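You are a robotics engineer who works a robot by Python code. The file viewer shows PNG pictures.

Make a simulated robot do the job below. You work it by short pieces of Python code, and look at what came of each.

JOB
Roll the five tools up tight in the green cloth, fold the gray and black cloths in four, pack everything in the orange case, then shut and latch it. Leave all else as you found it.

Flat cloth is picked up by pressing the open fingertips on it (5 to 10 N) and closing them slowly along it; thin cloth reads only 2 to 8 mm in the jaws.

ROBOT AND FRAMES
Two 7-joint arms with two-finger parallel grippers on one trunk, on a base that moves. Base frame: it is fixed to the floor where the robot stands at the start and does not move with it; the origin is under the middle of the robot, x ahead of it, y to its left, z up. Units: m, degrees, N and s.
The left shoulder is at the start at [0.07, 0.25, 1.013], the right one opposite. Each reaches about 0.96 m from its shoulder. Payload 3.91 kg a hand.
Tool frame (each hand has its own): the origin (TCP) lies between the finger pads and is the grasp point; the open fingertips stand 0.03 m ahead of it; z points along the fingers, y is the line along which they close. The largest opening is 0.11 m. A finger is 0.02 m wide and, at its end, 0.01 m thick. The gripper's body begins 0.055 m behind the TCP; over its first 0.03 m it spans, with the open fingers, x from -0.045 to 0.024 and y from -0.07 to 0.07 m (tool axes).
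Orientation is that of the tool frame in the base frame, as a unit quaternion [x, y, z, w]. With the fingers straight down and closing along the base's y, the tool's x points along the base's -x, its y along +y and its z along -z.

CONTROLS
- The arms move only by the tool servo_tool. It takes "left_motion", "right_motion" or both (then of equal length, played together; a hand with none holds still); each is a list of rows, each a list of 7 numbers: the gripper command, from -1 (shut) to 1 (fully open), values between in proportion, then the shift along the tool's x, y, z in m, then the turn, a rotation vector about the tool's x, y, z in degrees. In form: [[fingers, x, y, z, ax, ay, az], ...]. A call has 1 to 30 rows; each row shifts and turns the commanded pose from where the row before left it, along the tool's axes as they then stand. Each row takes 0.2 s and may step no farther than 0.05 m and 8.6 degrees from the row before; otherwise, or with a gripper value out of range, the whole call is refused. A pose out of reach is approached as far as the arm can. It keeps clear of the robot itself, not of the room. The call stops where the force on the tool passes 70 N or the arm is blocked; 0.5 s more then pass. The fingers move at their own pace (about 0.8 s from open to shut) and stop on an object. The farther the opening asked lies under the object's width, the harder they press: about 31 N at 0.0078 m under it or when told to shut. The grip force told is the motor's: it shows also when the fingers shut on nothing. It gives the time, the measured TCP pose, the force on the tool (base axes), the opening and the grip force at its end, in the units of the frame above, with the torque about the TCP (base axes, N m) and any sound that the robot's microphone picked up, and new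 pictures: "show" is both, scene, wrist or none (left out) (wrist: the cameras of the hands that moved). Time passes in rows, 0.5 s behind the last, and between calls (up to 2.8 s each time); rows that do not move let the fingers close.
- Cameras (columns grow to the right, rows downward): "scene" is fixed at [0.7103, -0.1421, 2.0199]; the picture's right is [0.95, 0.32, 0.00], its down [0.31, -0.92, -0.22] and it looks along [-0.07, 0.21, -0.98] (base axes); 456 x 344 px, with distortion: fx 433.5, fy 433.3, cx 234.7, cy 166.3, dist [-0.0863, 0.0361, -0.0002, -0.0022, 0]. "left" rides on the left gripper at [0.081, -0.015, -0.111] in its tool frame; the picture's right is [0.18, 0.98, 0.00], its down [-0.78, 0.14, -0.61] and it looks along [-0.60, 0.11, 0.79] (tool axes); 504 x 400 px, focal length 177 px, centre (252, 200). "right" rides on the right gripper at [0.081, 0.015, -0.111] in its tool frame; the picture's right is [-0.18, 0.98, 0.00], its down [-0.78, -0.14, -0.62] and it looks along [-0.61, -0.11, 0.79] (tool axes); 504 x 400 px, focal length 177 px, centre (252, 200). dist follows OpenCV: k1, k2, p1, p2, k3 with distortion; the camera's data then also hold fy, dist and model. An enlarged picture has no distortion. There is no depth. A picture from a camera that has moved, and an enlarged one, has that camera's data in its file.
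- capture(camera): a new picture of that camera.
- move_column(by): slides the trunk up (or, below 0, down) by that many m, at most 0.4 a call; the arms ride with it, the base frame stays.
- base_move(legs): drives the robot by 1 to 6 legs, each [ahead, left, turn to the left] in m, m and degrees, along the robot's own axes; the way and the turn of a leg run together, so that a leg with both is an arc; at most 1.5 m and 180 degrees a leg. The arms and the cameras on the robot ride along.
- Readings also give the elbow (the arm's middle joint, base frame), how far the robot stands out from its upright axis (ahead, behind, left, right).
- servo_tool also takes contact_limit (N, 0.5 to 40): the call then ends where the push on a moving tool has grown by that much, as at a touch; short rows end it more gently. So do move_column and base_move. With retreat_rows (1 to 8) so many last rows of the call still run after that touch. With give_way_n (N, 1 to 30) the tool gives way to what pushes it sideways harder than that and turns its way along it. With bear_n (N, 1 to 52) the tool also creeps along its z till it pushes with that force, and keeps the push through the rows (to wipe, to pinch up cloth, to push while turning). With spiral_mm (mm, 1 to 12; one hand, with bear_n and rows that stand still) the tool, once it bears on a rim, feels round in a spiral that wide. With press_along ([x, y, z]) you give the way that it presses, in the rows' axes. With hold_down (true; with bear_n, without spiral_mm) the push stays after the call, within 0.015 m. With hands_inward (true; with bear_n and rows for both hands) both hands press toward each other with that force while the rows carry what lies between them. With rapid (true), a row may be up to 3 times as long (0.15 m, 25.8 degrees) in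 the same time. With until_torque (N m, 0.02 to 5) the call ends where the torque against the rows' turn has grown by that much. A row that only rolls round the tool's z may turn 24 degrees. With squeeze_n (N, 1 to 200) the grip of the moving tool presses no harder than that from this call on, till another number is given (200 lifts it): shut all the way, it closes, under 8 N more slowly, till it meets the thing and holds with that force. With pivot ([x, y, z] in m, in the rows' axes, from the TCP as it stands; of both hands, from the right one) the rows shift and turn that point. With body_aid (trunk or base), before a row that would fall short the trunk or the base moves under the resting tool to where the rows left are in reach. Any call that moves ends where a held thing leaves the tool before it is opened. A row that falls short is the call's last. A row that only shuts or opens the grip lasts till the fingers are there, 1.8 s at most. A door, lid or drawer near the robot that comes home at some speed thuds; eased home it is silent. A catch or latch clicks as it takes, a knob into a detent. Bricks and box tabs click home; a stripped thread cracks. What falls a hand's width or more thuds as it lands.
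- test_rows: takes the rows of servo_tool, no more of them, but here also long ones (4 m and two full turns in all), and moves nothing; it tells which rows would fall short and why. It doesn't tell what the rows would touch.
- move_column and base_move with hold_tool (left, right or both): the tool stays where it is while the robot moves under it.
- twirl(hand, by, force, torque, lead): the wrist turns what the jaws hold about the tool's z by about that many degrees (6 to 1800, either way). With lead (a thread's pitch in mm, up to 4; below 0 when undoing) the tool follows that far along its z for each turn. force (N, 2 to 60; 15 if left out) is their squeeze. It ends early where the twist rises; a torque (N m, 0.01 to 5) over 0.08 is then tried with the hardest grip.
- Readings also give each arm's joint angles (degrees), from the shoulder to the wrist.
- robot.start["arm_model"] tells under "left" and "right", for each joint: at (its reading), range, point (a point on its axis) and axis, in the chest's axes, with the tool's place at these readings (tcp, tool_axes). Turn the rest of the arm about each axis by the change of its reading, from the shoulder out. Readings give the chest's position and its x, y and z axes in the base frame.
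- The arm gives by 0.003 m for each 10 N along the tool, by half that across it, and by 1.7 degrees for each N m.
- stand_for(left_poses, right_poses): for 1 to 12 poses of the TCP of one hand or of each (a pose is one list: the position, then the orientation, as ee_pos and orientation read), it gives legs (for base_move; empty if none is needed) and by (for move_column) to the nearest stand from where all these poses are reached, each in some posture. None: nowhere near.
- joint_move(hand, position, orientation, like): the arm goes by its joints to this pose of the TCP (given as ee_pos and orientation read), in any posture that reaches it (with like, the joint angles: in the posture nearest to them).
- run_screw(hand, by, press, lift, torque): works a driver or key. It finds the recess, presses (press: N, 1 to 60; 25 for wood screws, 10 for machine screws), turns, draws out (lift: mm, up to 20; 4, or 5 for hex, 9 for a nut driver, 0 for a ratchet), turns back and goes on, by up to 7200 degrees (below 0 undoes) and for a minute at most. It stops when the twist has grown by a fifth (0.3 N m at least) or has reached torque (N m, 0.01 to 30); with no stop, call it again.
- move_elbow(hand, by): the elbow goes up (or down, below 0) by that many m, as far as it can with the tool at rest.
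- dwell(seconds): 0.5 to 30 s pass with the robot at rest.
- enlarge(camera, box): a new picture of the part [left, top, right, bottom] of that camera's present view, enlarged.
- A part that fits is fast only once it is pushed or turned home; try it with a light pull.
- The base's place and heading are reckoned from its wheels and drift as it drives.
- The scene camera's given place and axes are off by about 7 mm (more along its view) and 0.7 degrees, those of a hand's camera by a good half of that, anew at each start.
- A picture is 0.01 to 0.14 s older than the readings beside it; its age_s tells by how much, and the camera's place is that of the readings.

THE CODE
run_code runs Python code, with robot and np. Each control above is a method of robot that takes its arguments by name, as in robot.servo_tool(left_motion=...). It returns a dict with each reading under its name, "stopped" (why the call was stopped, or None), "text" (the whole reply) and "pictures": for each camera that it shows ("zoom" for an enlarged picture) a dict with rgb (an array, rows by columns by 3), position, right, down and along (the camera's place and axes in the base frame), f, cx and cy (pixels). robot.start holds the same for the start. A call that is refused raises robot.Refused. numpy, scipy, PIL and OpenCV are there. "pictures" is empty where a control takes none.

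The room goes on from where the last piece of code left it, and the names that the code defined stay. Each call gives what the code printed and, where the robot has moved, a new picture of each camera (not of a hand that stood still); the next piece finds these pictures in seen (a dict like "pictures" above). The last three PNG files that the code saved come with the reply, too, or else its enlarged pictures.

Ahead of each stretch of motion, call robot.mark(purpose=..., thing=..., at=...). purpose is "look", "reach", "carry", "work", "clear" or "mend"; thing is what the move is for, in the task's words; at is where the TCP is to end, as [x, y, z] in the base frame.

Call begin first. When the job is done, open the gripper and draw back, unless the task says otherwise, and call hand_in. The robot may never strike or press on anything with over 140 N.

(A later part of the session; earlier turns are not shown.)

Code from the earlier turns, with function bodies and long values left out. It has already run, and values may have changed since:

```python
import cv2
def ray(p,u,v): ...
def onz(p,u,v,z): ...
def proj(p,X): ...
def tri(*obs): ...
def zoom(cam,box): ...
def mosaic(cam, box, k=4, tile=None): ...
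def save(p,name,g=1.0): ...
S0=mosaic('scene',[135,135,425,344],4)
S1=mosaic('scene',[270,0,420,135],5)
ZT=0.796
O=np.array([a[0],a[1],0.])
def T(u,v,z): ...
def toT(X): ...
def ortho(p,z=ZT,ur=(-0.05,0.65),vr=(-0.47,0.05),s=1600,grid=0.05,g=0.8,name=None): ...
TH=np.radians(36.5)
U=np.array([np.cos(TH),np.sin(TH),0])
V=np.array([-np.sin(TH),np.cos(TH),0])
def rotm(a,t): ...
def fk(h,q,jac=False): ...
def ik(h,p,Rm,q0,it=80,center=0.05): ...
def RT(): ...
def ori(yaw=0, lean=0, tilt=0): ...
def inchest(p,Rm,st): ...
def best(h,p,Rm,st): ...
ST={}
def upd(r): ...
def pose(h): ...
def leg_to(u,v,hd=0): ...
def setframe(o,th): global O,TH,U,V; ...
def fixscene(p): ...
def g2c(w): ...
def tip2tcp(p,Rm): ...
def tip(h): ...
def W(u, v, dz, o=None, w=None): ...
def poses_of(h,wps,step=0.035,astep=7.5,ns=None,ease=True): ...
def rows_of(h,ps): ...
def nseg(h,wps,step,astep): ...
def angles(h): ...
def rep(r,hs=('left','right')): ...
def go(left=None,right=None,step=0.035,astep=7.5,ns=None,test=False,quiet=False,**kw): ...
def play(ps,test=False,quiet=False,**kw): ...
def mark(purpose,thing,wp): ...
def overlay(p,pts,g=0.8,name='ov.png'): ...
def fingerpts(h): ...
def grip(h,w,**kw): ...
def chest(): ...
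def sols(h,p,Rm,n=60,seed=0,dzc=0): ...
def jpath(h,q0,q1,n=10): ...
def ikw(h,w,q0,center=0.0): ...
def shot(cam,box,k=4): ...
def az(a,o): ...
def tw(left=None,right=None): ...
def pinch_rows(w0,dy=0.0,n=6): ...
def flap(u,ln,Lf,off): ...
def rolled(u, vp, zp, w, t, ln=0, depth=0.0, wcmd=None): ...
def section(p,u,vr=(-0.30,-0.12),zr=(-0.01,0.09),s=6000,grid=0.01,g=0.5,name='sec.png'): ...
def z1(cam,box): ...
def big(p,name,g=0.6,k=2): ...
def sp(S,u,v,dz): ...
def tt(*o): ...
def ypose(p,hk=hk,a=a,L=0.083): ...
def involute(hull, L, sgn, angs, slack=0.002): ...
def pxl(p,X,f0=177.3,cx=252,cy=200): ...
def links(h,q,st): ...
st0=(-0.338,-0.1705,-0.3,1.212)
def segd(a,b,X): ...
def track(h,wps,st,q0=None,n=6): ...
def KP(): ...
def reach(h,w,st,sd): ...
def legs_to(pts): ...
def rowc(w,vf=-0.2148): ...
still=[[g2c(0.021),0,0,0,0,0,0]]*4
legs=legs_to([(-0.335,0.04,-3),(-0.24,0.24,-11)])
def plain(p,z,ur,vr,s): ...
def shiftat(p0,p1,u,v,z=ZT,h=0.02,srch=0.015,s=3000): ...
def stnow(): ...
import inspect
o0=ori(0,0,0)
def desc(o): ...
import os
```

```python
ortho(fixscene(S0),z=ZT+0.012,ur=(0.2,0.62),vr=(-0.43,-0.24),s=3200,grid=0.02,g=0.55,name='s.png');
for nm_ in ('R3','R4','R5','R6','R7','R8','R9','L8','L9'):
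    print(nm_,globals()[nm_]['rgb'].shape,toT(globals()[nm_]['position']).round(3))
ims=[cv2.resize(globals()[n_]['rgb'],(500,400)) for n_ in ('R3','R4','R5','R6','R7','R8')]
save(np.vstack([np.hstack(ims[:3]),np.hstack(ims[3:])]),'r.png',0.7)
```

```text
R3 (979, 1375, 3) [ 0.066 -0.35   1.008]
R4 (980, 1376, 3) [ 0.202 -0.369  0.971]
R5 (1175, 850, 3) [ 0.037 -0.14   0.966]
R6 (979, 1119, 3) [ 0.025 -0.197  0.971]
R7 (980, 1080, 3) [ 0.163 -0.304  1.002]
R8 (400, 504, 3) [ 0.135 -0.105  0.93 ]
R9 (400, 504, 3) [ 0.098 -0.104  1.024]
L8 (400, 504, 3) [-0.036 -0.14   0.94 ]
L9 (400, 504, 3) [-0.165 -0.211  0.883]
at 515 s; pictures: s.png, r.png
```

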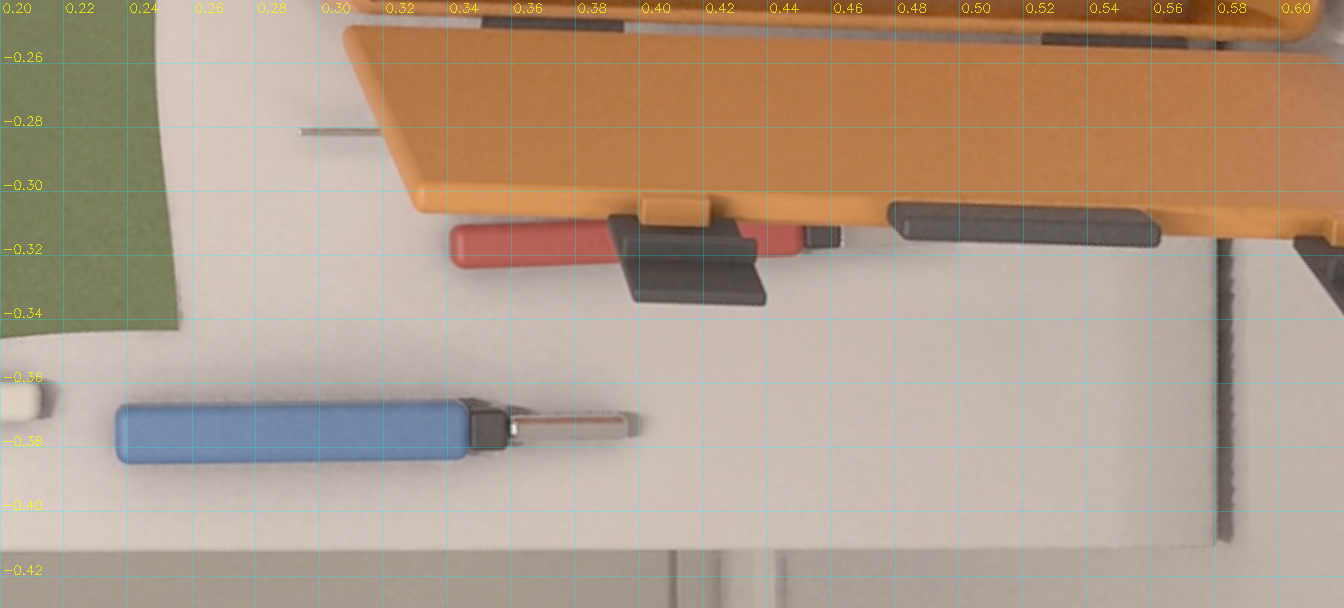

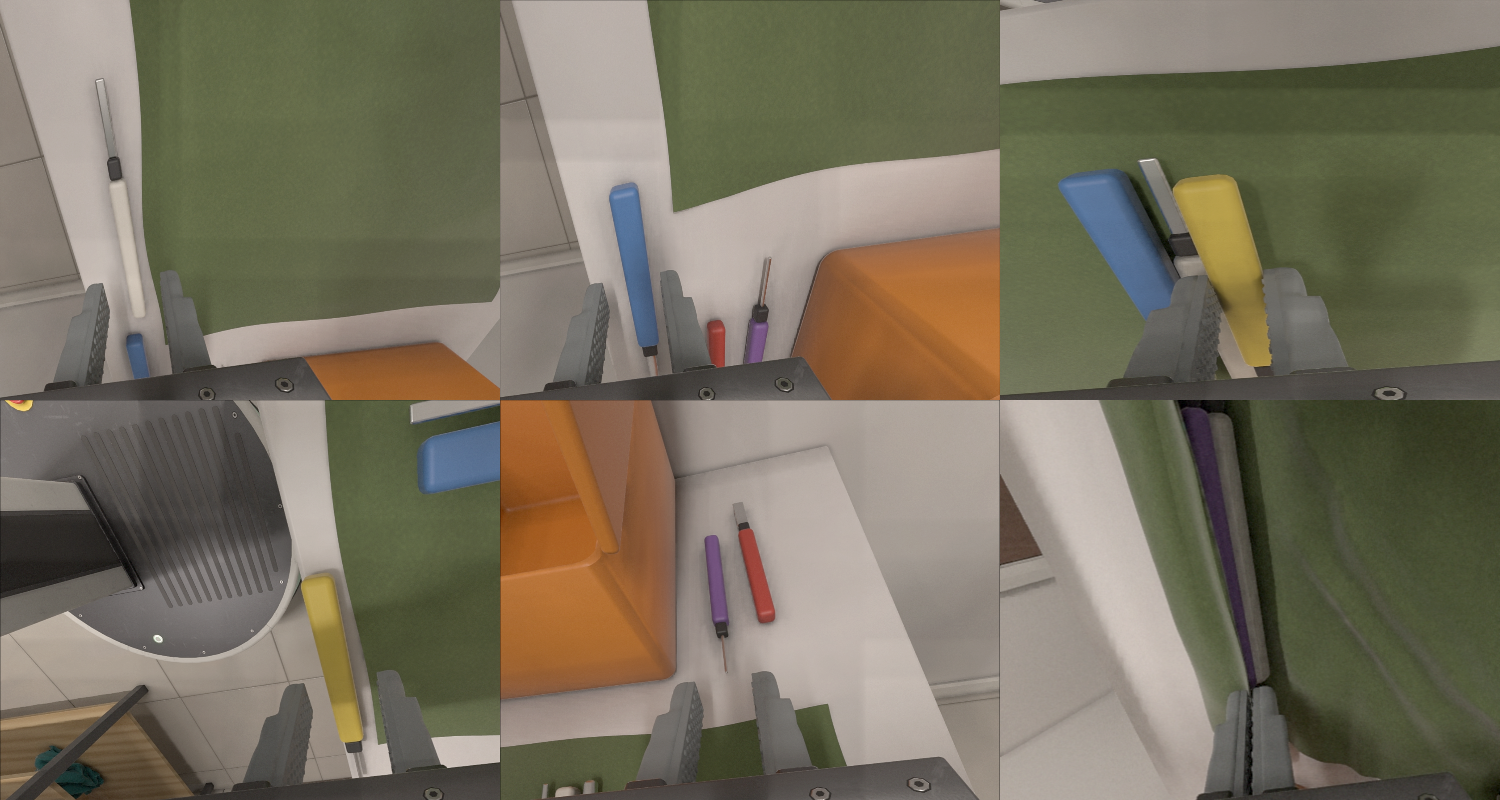

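```python
def feat(cam,u,v,dz,px=42):
    b=robot.capture(camera=cam)['pictures'][cam]
    x,y=proj(b,T(u,v,ZT+dz))[0]; H,Wd=b['rgb'].shape[:2]
    x=min(max(x,px),Wd-px); y=min(max(y,px*0.8),H-px*0.8)
    return z1(cam,[x-px,y-px*0.8,x+px,y+px*0.8])
FE=[('right',0.003,-0.41,0,0.025),('right',0.075,-0.215,0.015,0.02),('left',0.15,-0.21,0.03,0.025),('left',0.3,-0.05,0.115,0.02),('left',0.11,-0.175,0.005,0.02),('left',0.0,-0.005,0,0.02)]
refs=[feat(*f[:4]) for f in FE]
save(np.hstack([cv2.resize(plain(p_,ZT+f[3],(f[1]-0.035,f[1]+0.035),(f[2]-0.035,f[2]+0.035),3000),(210,210)) for p_,f in zip(refs,FE)]),'a.png',0.6)
path=[(-0.2327,0.2412,-10.9),(-0.29,0.14,-7),(-0.335,0.04,-3),(-0.337,-0.07,-1.5),(-0.338,-0.1705,-0.3)]
for h in ('left','right'):
    q=ST[h+'_joint angles']; p_,R_=pose(h)
    for s_ in path:
        o_=track(h,[(p_,R_)],(*s_,1.212),q0=q)[0]; q=o_[0]; print(h,s_,o_)
```

```text
left (-0.2327, 0.2412, -10.9) ([101, -9, -103, 112, -103, 76, -44], np.float64(0.0), [0.25, 0.32, 1.28], [0.03, 0.04, 1.17], np.float64(0.425))
left (-0.29, 0.14, -7) ([100, 6, -104, 121, -106, 74, -52], np.float64(0.0), [0.2, 0.35, 1.28], [0.03, 0.04, 1.17], np.float64(0.425))
left (-0.335, 0.04, -3) ([97, 20, -103, 127, -109, 74, -65], np.float64(0.0), [0.13, 0.39, 1.25], [0.03, 0.04, 1.17], np.float64(0.425))
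left (-0.337, -0.07, -1.5) ([92, 39, -99, 135, -111, 76, -77], np.float64(0.0), [0.07, 0.41, 1.22], [0.03, 0.04, 1.17], np.float64(0.425))
left (-0.338, -0.1705, -0.3) ([84, 57, -91, 139, -111, 77, -94], np.float64(0.0), [-0.03, 0.4, 1.19], [0.03, 0.04, 1.17], np.float64(0.425))
right (-0.2327, 0.2412, -10.9) ([53, 83, -76, 127, 72, -75, 36], np.float64(0.0), [-0.23, -0.41, 1.17], [0.07, -0.22, 1.07], np.float64(0.237))
right (-0.29, 0.14, -7) ([52, 70, -73, 129, 68, -83, 52], np.float64(0.0), [-0.17, -0.5, 1.12], [0.07, -0.22, 1.07], np.float64(0.237))
right (-0.335, 0.04, -3) ([58, 58, -79, 127, 67, -88, 66], np.float64(0.0), [-0.1, -0.55, 1.1], [0.07, -0.22, 1.07], np.float64(0.237))
right (-0.337, -0.07, -1.5) ([65, 43, -88, 126, 67, -89, 82], np.float64(0.0), [-0.0, -0.59, 1.09], [0.07, -0.22, 1.07], np.float64(0.237))
right (-0.338, -0.1705, -0.3) ([71, 28, -93, 120, 69, -88, 93], np.float64(0.0), [0.07, -0.59, 1.09], [0.07, -0.22, 1.07], np.float64(0.231))
at 515 s; pictures: a.png
```

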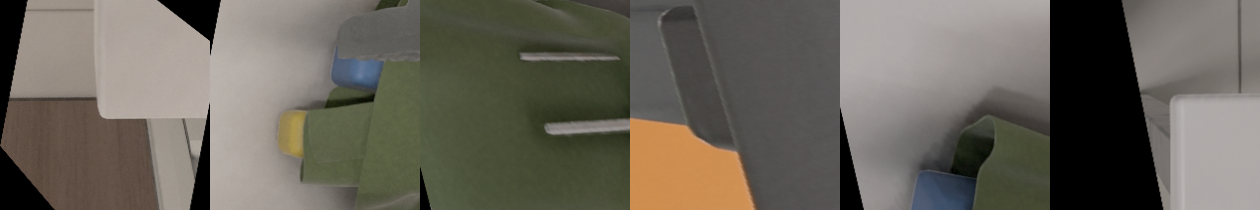

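```python
legs=legs_to([(-0.335,0.04,-3),(-0.338,-0.1705,-0.3)]); print(legs)
robot.mark(purpose='mend',thing='tools in the green cloth',at=[float(x) for x in pose('right')[0]])
r=upd(robot.base_move(legs=legs,hold_tool='both')); rep(r); print(stnow())
news=[feat(*f[:4]) for f in FE]
for p0,p1,f in zip(refs,news,FE): print(f,shiftat(p0,p1,f[1],f[2],ZT+f[3],h=f[4]*0.7,srch=0.02))
save(np.hstack([cv2.resize(plain(p_,ZT+f[3],(f[1]-0.035,f[1]+0.035),(f[2]-0.035,f[2]+0.035),3000),(210,210)) for p_,f in zip(news,FE)]),'a.png',0.6)
```

```text
[[-0.07278185361538261, -0.2131191959264916, 7.900000000000001], [0.0030626542409389677, -0.2105185800878026, 2.6999999999999975]]
t 524.7 stopped: None
  left tip [0.0914 0.0052] dz 0.1702 z [ 0.26 -0.17 -0.95] y [-0.    0.99 -0.17] w 0.0198 gf 0.1 F [-0.9  0.1 -0.3] q [90, 57, -98, 140, -110, 74, -92] elb [-0.03  0.41  1.21]
  right tip [ 0.0688 -0.2213] dz 0.0553 z [ 0.  0. -1.] y [0.01 1.   0.  ] w 0.045 gf 0.0 F [0.1 0.2 0.1] q [72, 28, -95, 121, 69, -87, 94] elb [ 0.06 -0.59  1.1 ]
(np.float64(-0.3377), np.float64(-0.1629), np.float64(-1.3999999999999986), np.float64(1.2122))
('right', 0.003, -0.41, 0, 0.025) (np.float64(0.0003), np.float64(0.0023), 0.98)
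('right', 0.075, -0.215, 0.015, 0.02) (np.float64(0.001), np.float64(0.0023), 0.994)
('left', 0.15, -0.21, 0.03, 0.025) (np.float64(-0.001), np.float64(0.0073), 0.962)
('left', 0.3, -0.05, 0.115, 0.02) (np.float64(0.0003), np.float64(0.0017), 0.972)
('left', 0.11, -0.175, 0.005, 0.02) (np.float64(0.0003), np.float64(0.0073), 0.985)
('left', 0.0, -0.005, 0, 0.02) (np.float64(-0.0003), np.float64(0.0073), 0.949)
at 525 s; pictures: scene, a.png
```

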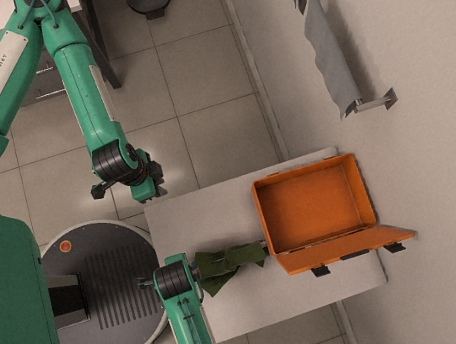

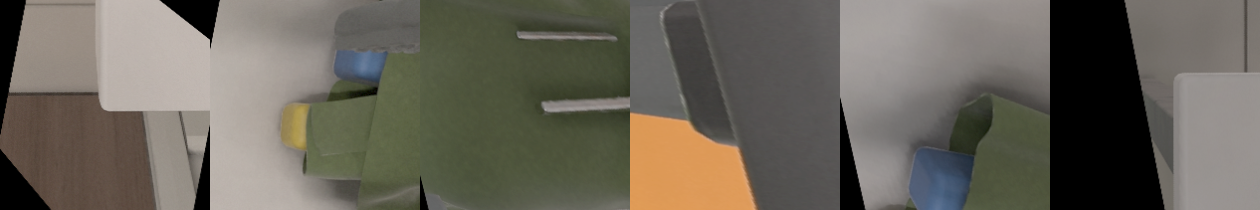

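```python
setframe(O+0.0004*U+0.0023*V,np.degrees(TH))
S=shot('scene',[175,225,285,305],6); L=shot('left',[100,30,185,185],6)
a=ortho(S,z=ZT+0.02,ur=(0.22,0.33),vr=(-0.28,-0.16),s=6000,grid=0.01,g=0.55)
b=ortho(L,z=ZT+0.02,ur=(0.22,0.33),vr=(-0.28,-0.16),s=6000,grid=0.01,g=0.55)
save(np.hstack([a,b]),'a.png')
print(toT(L['position']),toT(S['position']))
```

```text
[-0.023   0.0072  1.0817] [ 0.1965 -0.2302  2.0199]
at 525 s; pictures: a.png
```

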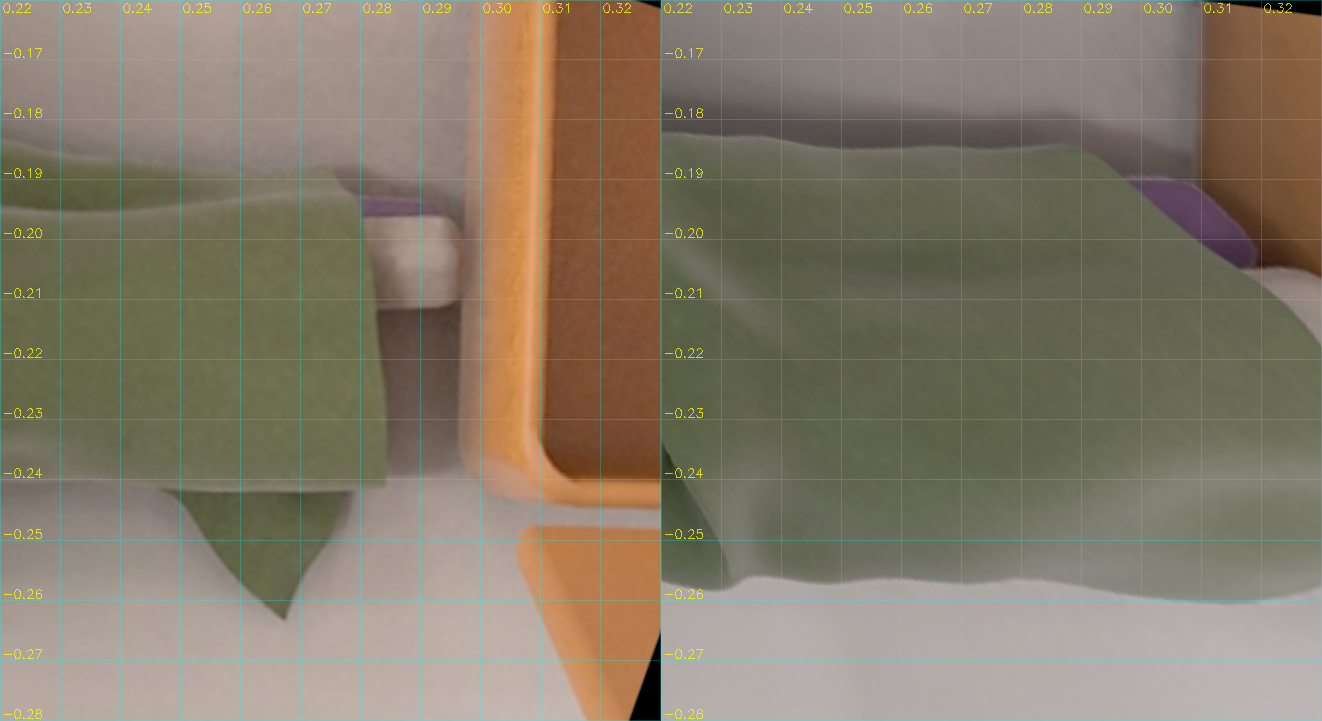

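```python
Rr=z1('right',[215,135,299,202])
a=ortho(Rr,z=ZT+0.004,ur=(0.05,0.12),vr=(-0.26,-0.18),s=9000,grid=0.01,g=0.5)
b=ortho(Rr,z=ZT+0.017,ur=(0.05,0.12),vr=(-0.26,-0.18),s=9000,grid=0.01,g=0.5)
save(np.hstack([a,b]),'a.png')
a=ortho(L,z=ZT+0.004,ur=(0.05,0.12),vr=(-0.26,-0.18),s=9000,grid=0.01,g=0.5)
b=ortho(L,z=ZT+0.024,ur=(0.05,0.12),vr=(-0.26,-0.18),s=9000,grid=0.01,g=0.5)
save(np.hstack([a,b]),'b.png')
print(tip('right'),toT(Rr['position']))
```

```text
[ 0.0684 -0.2236  0.8513] [-0.0118 -0.2077  0.9916]
at 525 s; pictures: a.png, b.png
```

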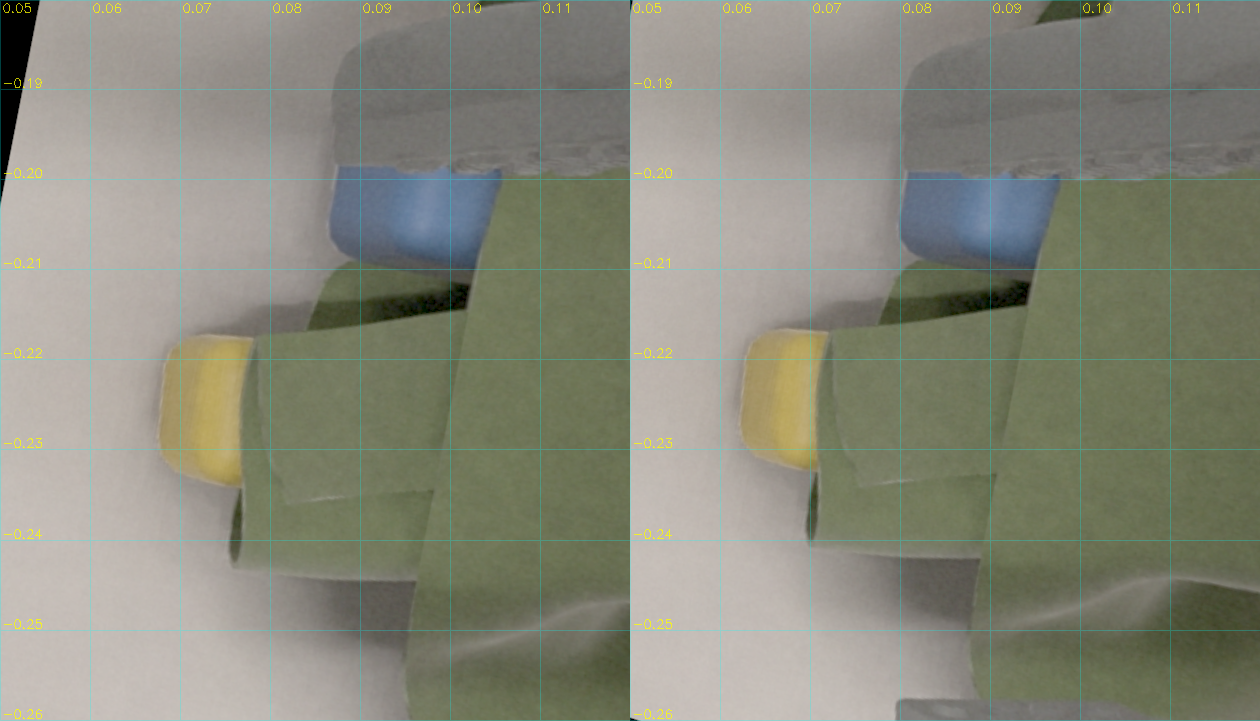

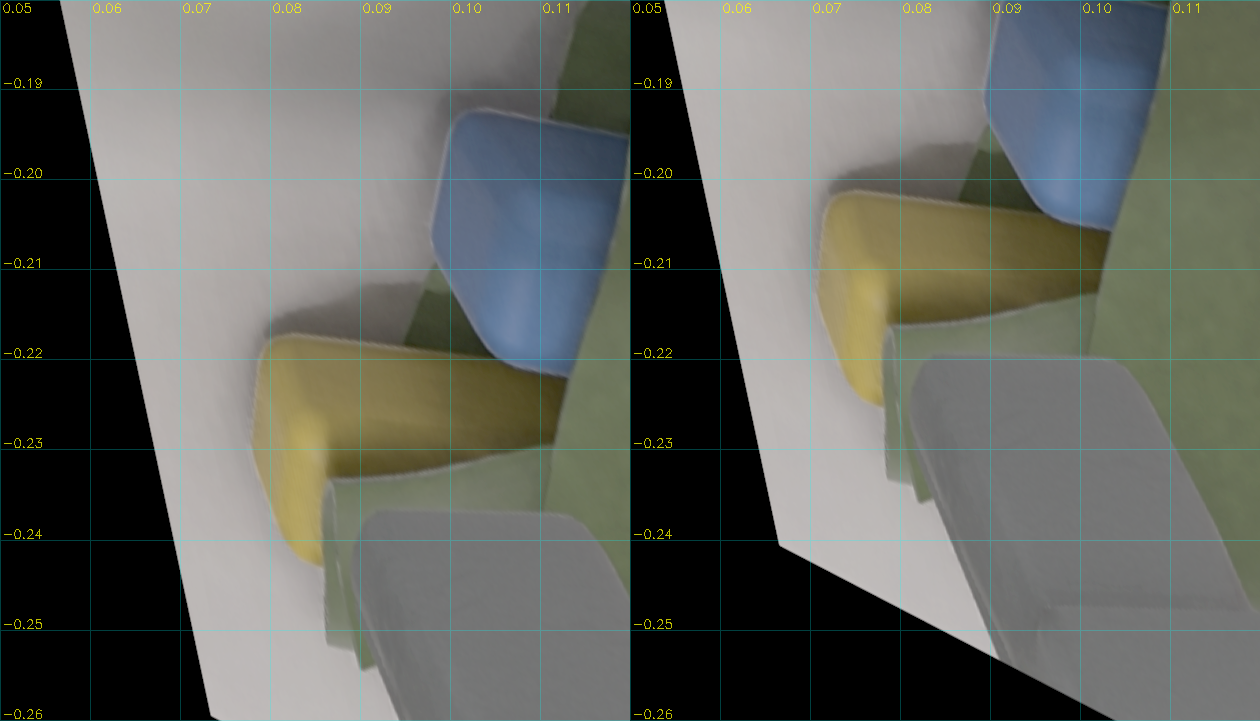

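```python
oN=ori(0,14,0)
Rw=[W(0.15,-0.29,0.10,o0,0.036),W(0.25,-0.35,0.10,o0,0.036),W(0.25,-0.35,0.10,o0,0.036)]
Lw=[W(0.07,-0.02,0.16,ori(0,15,-6),0.036),W(0.08,-0.15,0.11,oN,0.036),W(0.122,-0.272,0.055,oN,0.036)]
t_=tw(Lw,Rw)
print(track('right',Rw,stnow())); print(track('left',Lw,stnow()))
if 'every row' in t_['text']:
    mark('mend','green cloth',Lw[-1])
    r=go(left=Lw,right=Rw,ns=[4,4,5])
    L=z1('left',[190,100,370,244]); Rr=shot('right',[200,60,440,260],3); S=shot('scene',[175,225,285,305],6)
    a=ortho(L,z=ZT+0.009,ur=(0.05,0.22),vr=(-0.32,-0.18),s=4000,grid=0.01,g=0.5)
    b=ortho(Rr,z=ZT+0.002,ur=(0.05,0.22),vr=(-0.32,-0.18),s=4000,grid=0.01,g=0.5)
    save(np.hstack([a,b]),'a.png'); save(Rr,'r.png',0.6)
```

```text
every row is in reach
[([78, 36, -91, 114, 78, -86, 77], np.float64(0.0), [0.04, -0.64, 1.14], [0.15, -0.29, 1.12], np.float64(0.15)), ([77, 38, -87, 97, 79, -87, 58], np.float64(0.0), [0.04, -0.65, 1.14], [0.25, -0.35, 1.12], np.float64(0.081)), ([77, 38, -86, 97, 79, -87, 58], np.float64(0.0), [0.04, -0.65, 1.14], [0.25, -0.35, 1.12], np.float64(0.081))]
[([86, 50, -96, 142, -114, 82, -85], np.float64(0.0), [0.01, 0.37, 1.19], [0.01, 0.0, 1.17], np.float64(0.411)), ([91, 20, -107, 126, -113, 80, -69], np.float64(0.0), [0.12, 0.2, 1.21], [0.03, -0.15, 1.12], np.float64(0.306)), ([87, 3, -110, 103, -112, 76, -72], np.float64(0.0), [0.13, 0.07, 1.18], [0.07, -0.27, 1.06], np.float64(0.229))]
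t 527.9 stopped: None
  left tip [ 0.1215 -0.2729] dz 0.0544 z [ 0.24  0.   -0.97] y [0. 1. 0.] w 0.0357 gf 0.0 F [-1.  -0.  -0.4] q [80, 4, -103, 104, -117, 83, -75] elb [0.13 0.09 1.14]
  right tip [ 0.2496 -0.351 ] dz 0.1002 z [-0.  0. -1.] y [0. 1. 0.] w 0.0351 gf 0.0 F [-0.1 -0.2 -0.3] q [79, 38, -88, 98, 80, -86, 59] elb [ 0.04 -0.66  1.15]
  > left joints allow a turn about the tool's z of: [100.0, -280.0]
  > right joints allow a turn about the tool's z of: [110.0, -230.0]
at 528 s; pictures: scene, right, left, a.png, r.png
```

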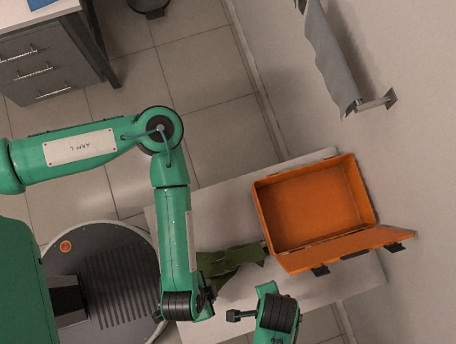

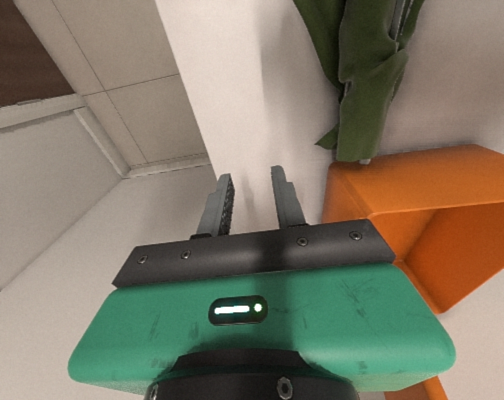

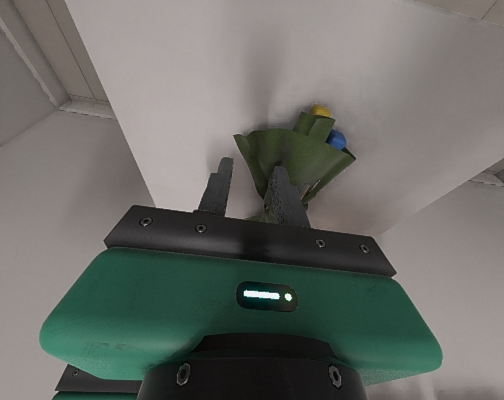

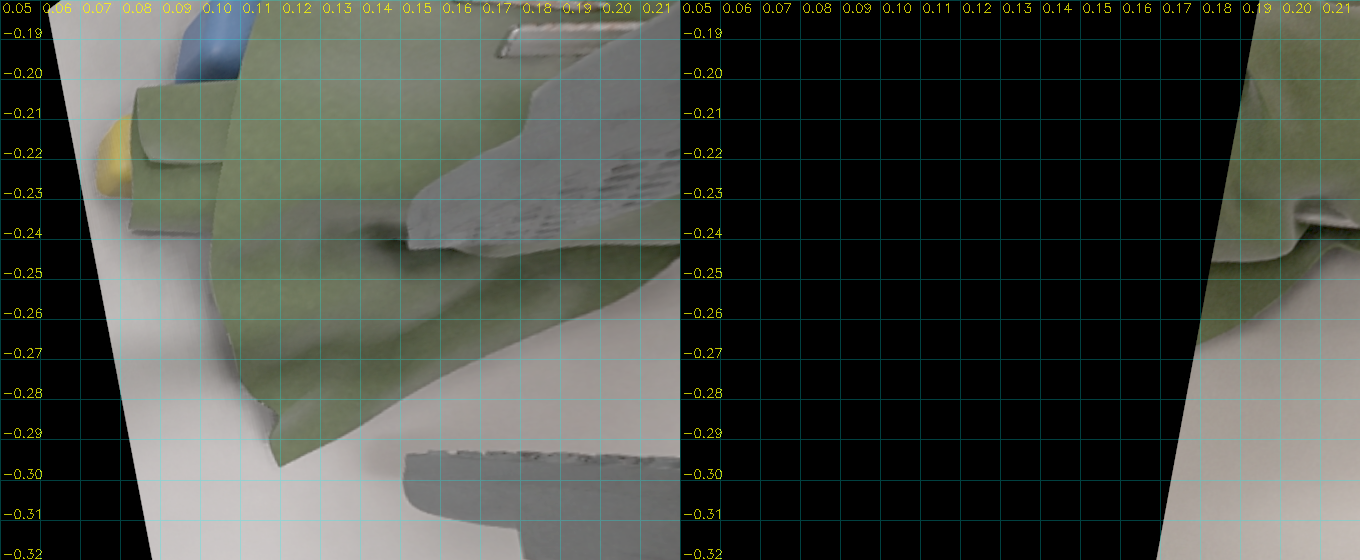

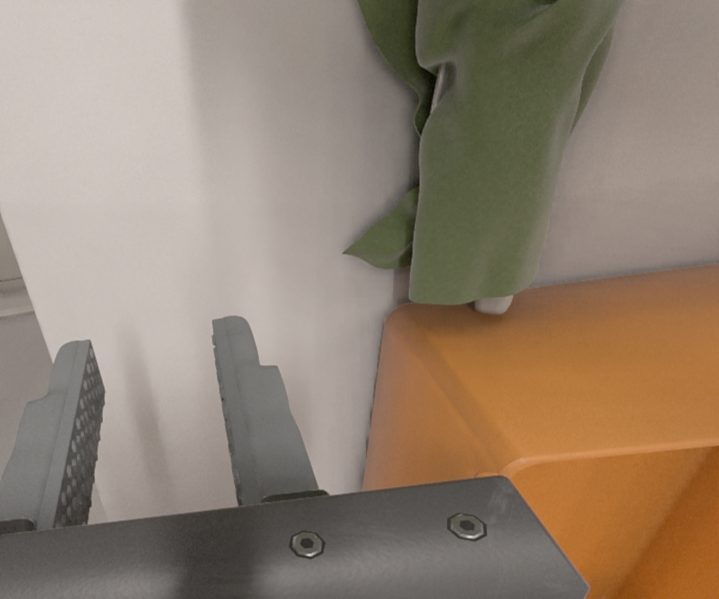

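```python
R2_=shot('right',[285,0,425,170],6); save(R2_,'r.png',0.5)
L2_=shot('left',[225,95,365,230],6); save(L2_,'l.png',0.5)
```

```text
at 528 s; pictures: r.png, l.png
```

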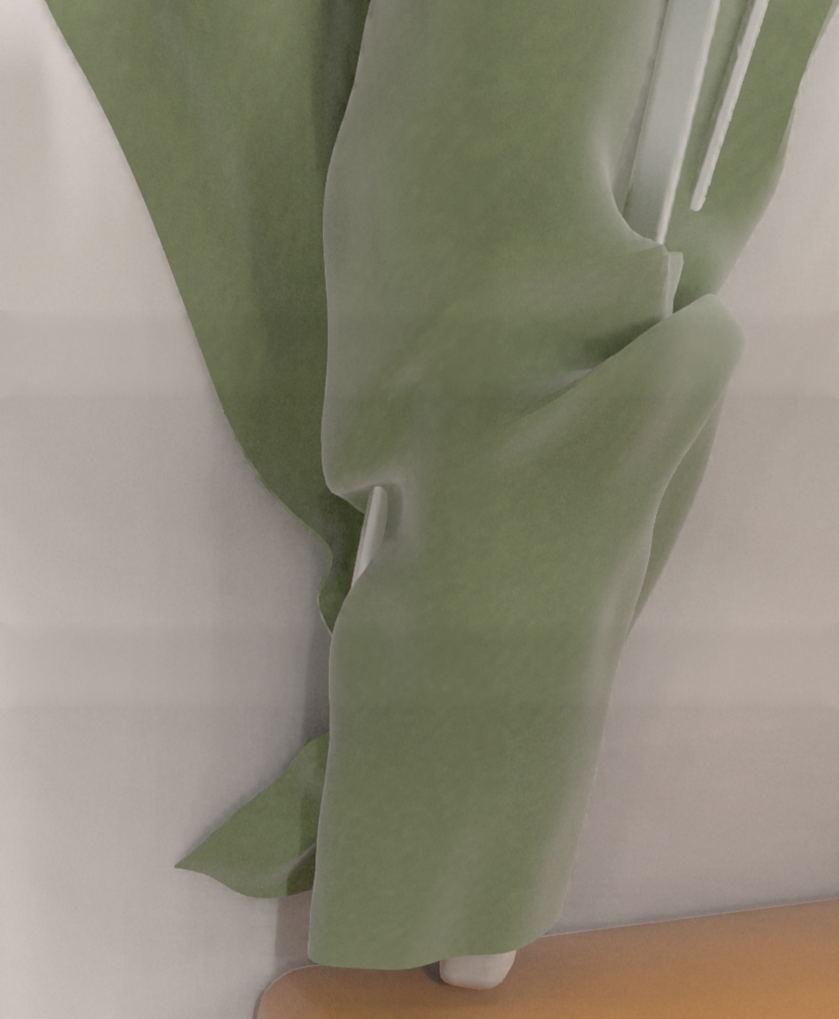

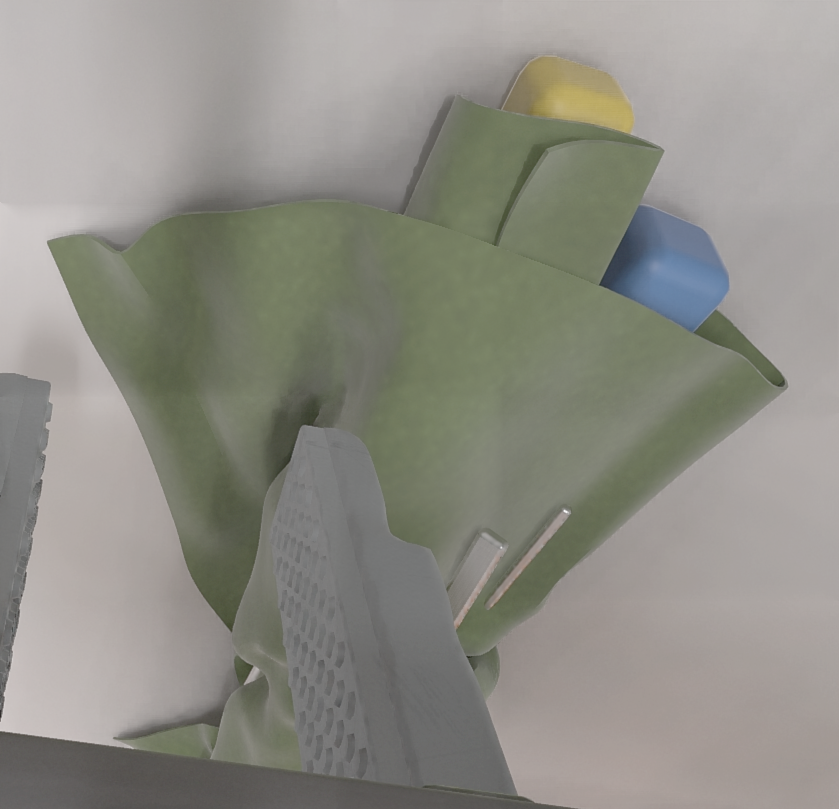

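```python
a=ortho(L2_,z=ZT+0.012,ur=(0.05,0.12),vr=(-0.26,-0.17),s=8000,grid=0.01,g=0.5)
b=ortho(L2_,z=ZT+0.025,ur=(0.05,0.12),vr=(-0.26,-0.17),s=8000,grid=0.01,g=0.5)
save(np.hstack([a,b]),'a.png'); print(toT(L2_['position']))
```

```text
[ 0.0095 -0.2885  0.9669]
at 528 s; pictures: a.png
```

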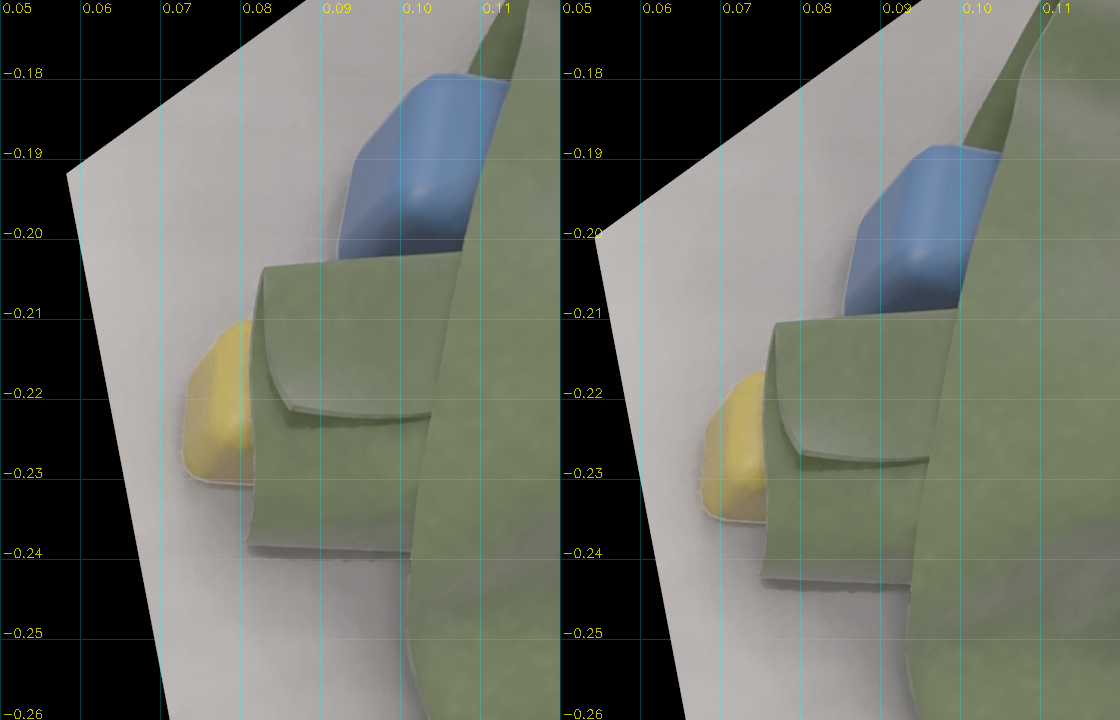

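```python
oY=ori(0,4,0)
Lw=[W(0.075,-0.24,0.048,ori(0,9,0),0.026),W(0.055,-0.2232,0.028,oY,0.022),W(0.056,-0.2232,0.0135,oY,0.022),W(0.0795,-0.2232,0.0135,oY,0.022)]
t_=tw(Lw)
if 'every row' in t_['text']:
    mark('mend','yellow tool',Lw[-1])
    r=go(left=Lw,ns=[2,2,2,4])
    L=z1('left',[200,110,326,210]); save(cv2.resize(L['rgb'],None,fx=2,fy=2,interpolation=cv2.INTER_CUBIC),'l.png',0.5)
```

```text
every row is in reach
t 531.4 stopped: None
  left tip [ 0.0804 -0.2231] dz 0.0134 z [ 0.08  0.   -1.  ] y [-0.  1.  0.] w 0.0216 gf 0.1 F [-0.9  0.  -0.4] q [76, 12, -104, 109, -114, 80, -77] elb [0.12 0.14 1.11]
  > left joints allow a turn about the tool's z of: [100.0, -280.0]
at 531 s; pictures: scene, left, l.png
```

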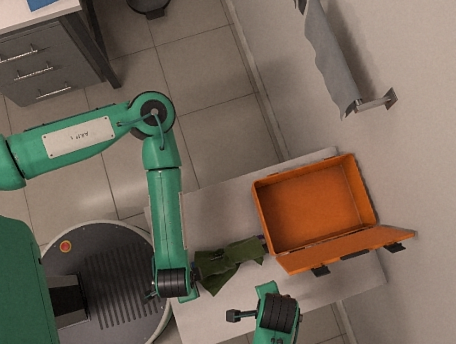

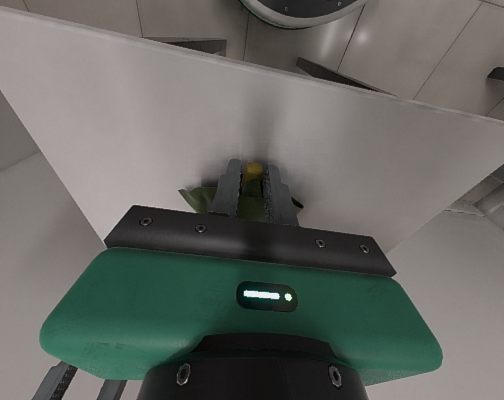

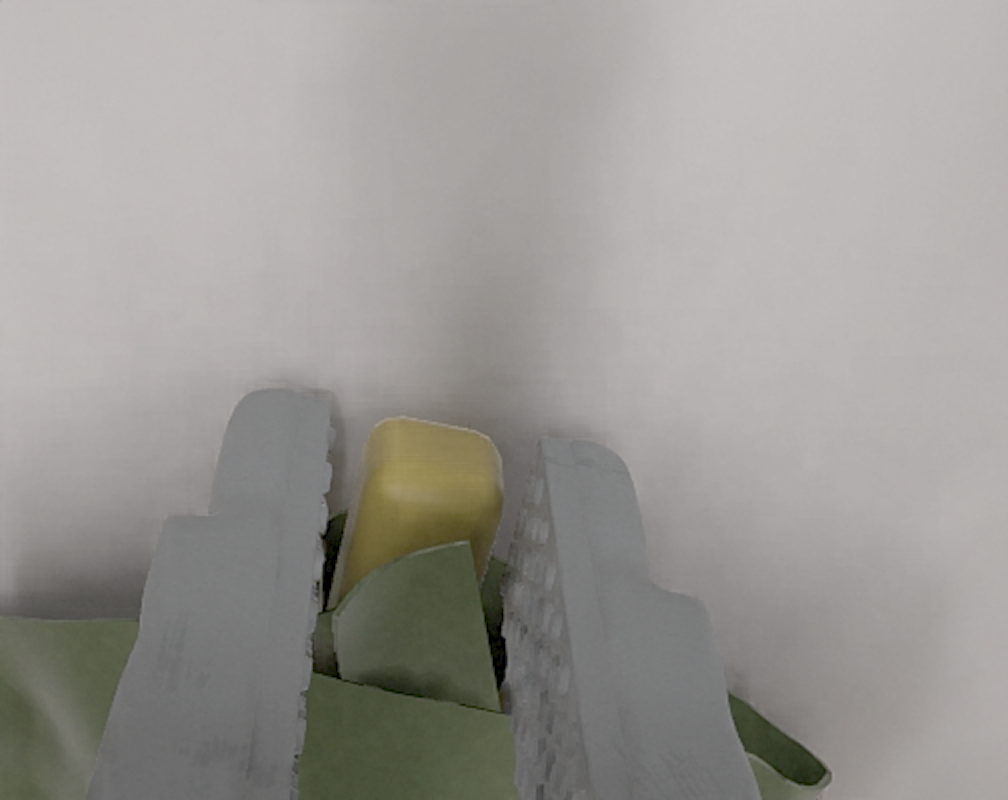

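```python
grip('left',0.0,squeeze_n=20)
w=W(0.048,-0.2232,0.015,oY,0.0)
mark('mend','yellow tool',w)
r=go(left=[w],ns=[6],contact_limit=8)
S=shot('scene',[170,215,290,305],6); ortho(S,z=ZT+0.012,ur=(0.0,0.32),vr=(-0.33,-0.12),s=3500,grid=0.02,g=0.6,name='s.png')
L=z1('left',[170,120,350,264]); save(cv2.resize(L['rgb'],None,fx=2,fy=2,interpolation=cv2.INTER_CUBIC),'l.png',0.5)
```

```text
t 532.2 stopped: None
  left tip [ 0.0805 -0.2229] dz 0.0139 z [ 0.07  0.   -1.  ] y [0. 1. 0.] w 0.0153 gf 19.4 F [-1.3 -0.3 -0.5] q [76, 12, -104, 109, -114, 80, -77] elb [0.12 0.14 1.11]
  > left joints allow a turn about the tool's z of: [100.0, -280.0]
t 534.5 stopped: None
  left tip [ 0.047  -0.2234] dz 0.0148 z [ 0.07 -0.01 -1.  ] y [-0.    1.   -0.01] w 0.015 gf 19.7 F [-0.8 -0.1 -0.7] q [75, 11, -105, 113, -115, 81, -72] elb [0.12 0.13 1.1 ]
  > left joints allow a turn about the tool's z of: [110.0, -270.0]
at 534 s; pictures: scene, left, s.png, l.png
```

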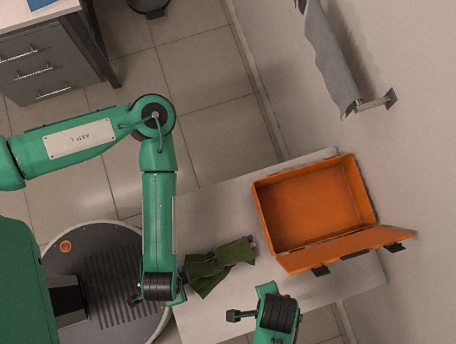

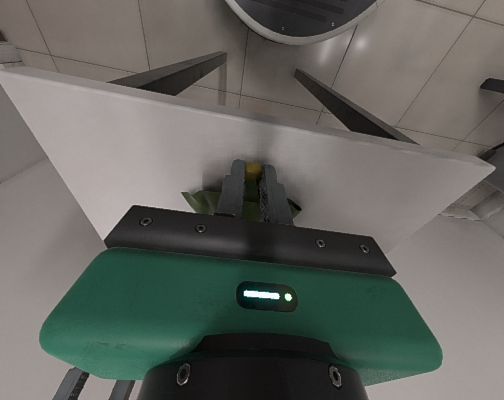

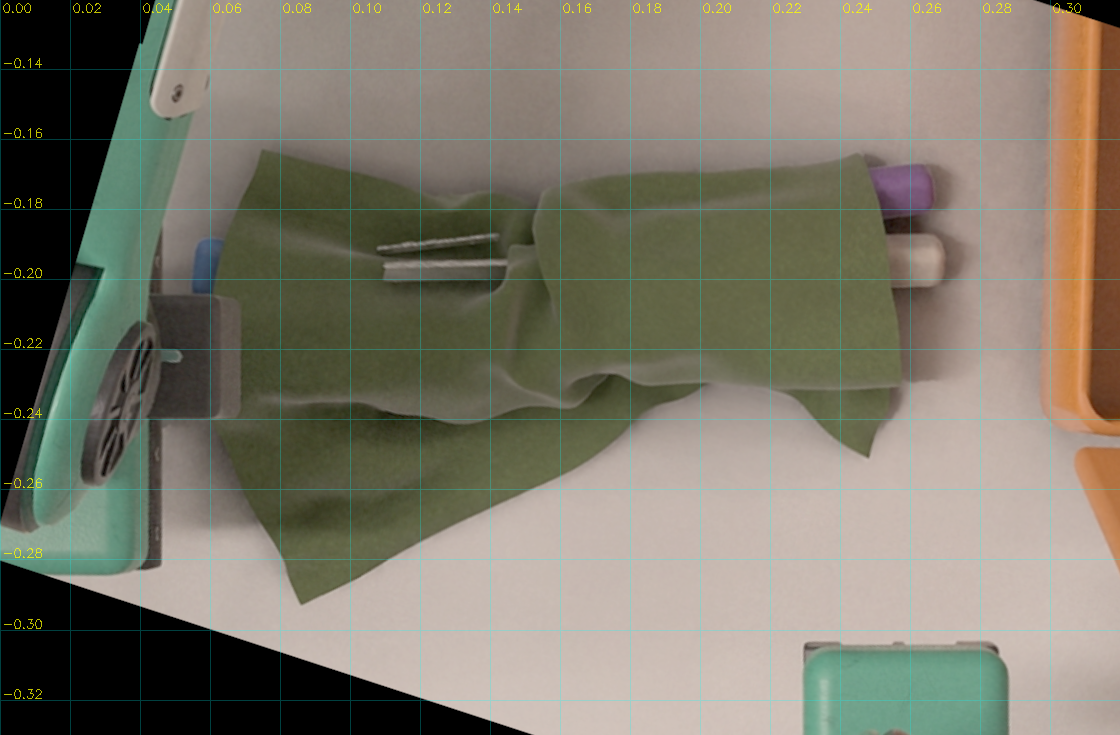

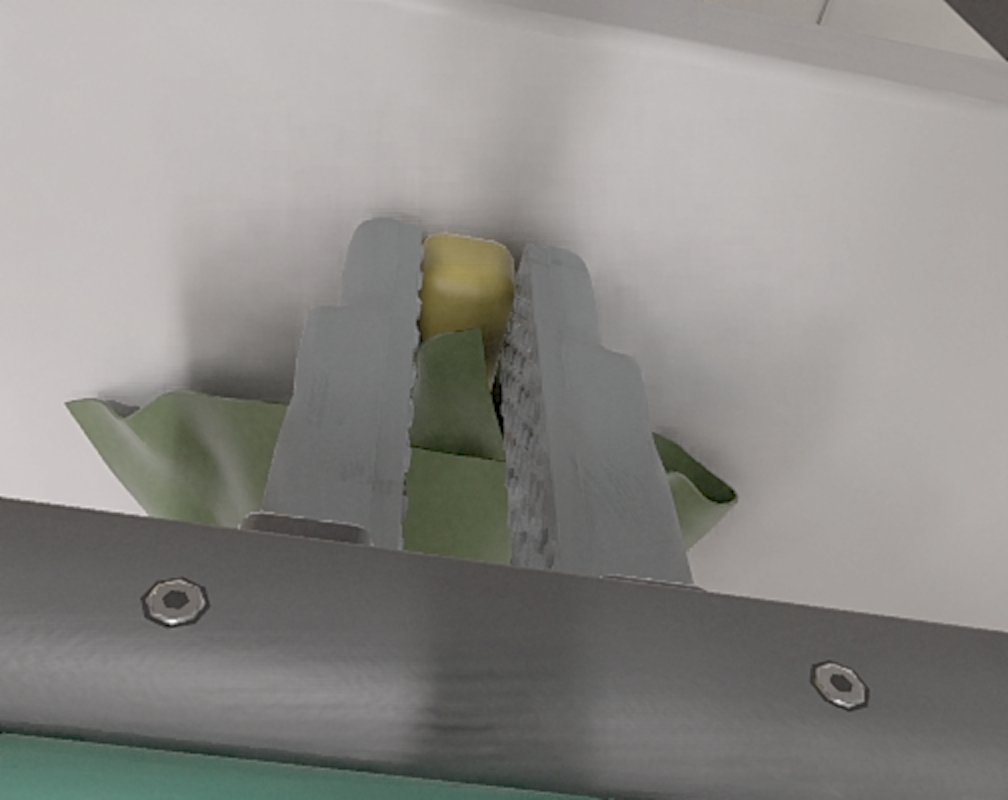

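```python
oF=ori(2,14,0)
Rw=[W(0.245,-0.28,0.085,ori(0,10,0),0.04),W(0.262,-0.20,0.06,oF,0.044),W(0.269,-0.187,0.04,oF,0.044)]
t_=tw(None,Rw); print(track('right',Rw,stnow()))
if 'every row' in t_['text']:
    mark('mend','white and purple tools',Rw[-1])
    r=go(right=Rw,ns=[3,3,2])
    Rr=z1('right',[190,90,330,202])
    a=ortho(Rr,z=ZT+0.002,ur=(0.21,0.31),vr=(-0.25,-0.14),s=6000,grid=0.01,g=0.5)
    b=ortho(Rr,z=ZT+0.015,ur=(0.21,0.31),vr=(-0.25,-0.14),s=6000,grid=0.01,g=0.5)
    save(np.hstack([a,b]),'a.png')
```

```text
every row is in reach
[([75, 32, -88, 102, 67, -84, 70], np.float64(0.0), [0.06, -0.62, 1.12], [0.21, -0.28, 1.1], np.float64(0.094)), ([71, 20, -88, 95, 59, -83, 72], np.float64(0.0), [0.08, -0.55, 1.09], [0.21, -0.2, 1.07], np.float64(0.113)), ([69, 18, -87, 91, 56, -83, 71], np.float64(0.0), [0.08, -0.53, 1.07], [0.22, -0.19, 1.05], np.float64(0.111))]
t 536.7 stopped: None
  right tip [ 0.2686 -0.1862] dz 0.0401 z [ 0.24 -0.   -0.97] y [-0.03  1.   -0.01] w 0.0441 gf 0.0 F [ 0.1  0.3 -0.1] q [75, 18, -94, 92, 61, -78, 75] elb [ 0.09 -0.53  1.11]
  > right joints allow a turn about the tool's z of: [130.0, -250.0]
at 537 s; pictures: scene, right, a.png
```

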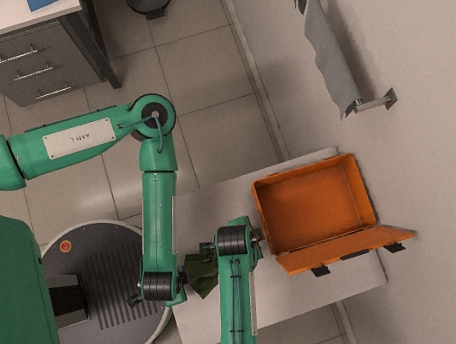

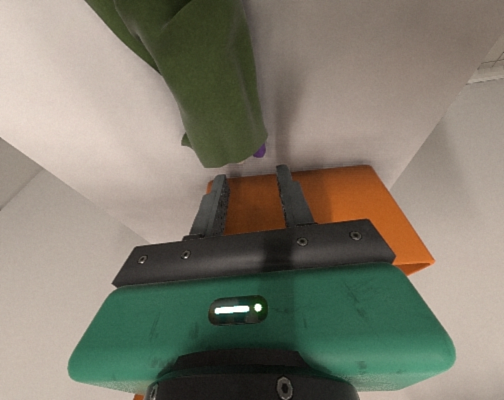

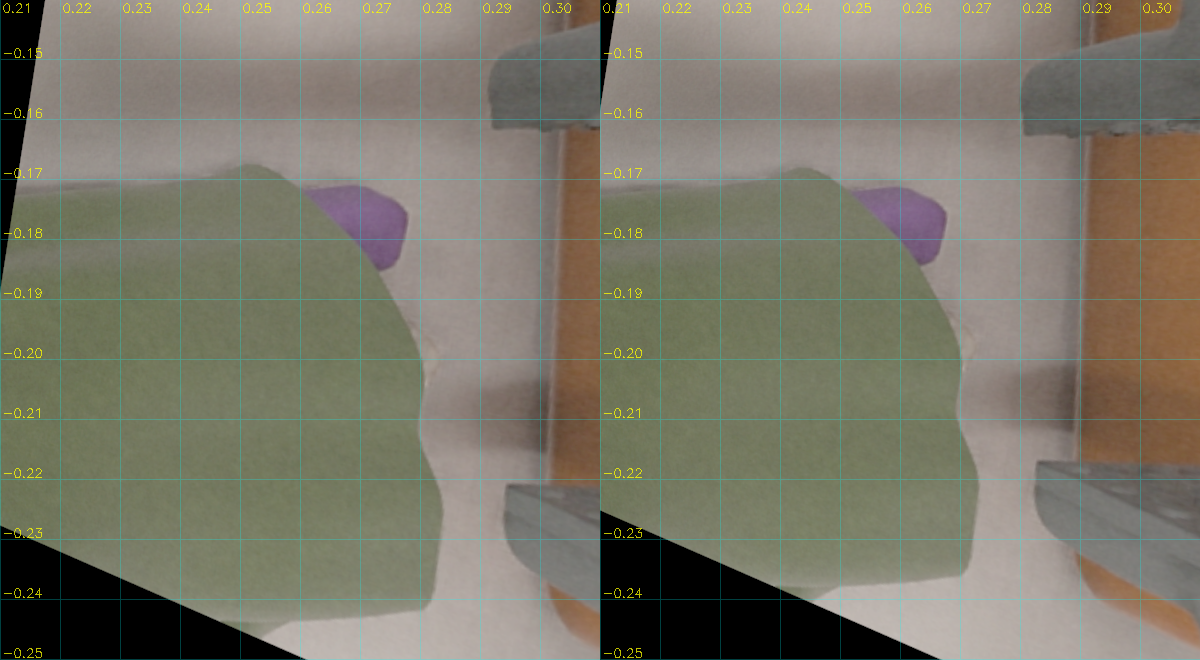

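```python
Rw=[W(0.275,-0.188,0.02,oF,0.044),W(0.273,-0.188,0.0055,oF,0.044),W(0.2675,-0.188,0.0055,oF,0.042),W(0.2675,-0.188,0.0055,oF,0.030),W(0.2675,-0.188,0.0055,oF,0.0)]
mark('mend','white and purple tools',Rw[-1])
r=go(right=Rw,ns=[2,2,1,2,3],squeeze_n=20)
Rr=z1('right',[190,100,330,212]); save(cv2.resize(Rr['rgb'],None,fx=2,fy=2,interpolation=cv2.INTER_CUBIC),'r.png',0.6)
```

```text
t 554.7 stopped: None
  right tip [ 0.2679 -0.1881] dz 0.0050 z [ 0.24  0.01 -0.97] y [-0.04  1.   -0.  ] w 0.024 gf 18.0 F [ 0.1 -0.3 -0.5] q [72, 18, -95, 90, 58, -76, 74] elb [ 0.09 -0.53  1.09]
  > right joints allow a turn about the tool's z of: [130.0, -250.0]
at 556 s; pictures: scene, right, r.png
```

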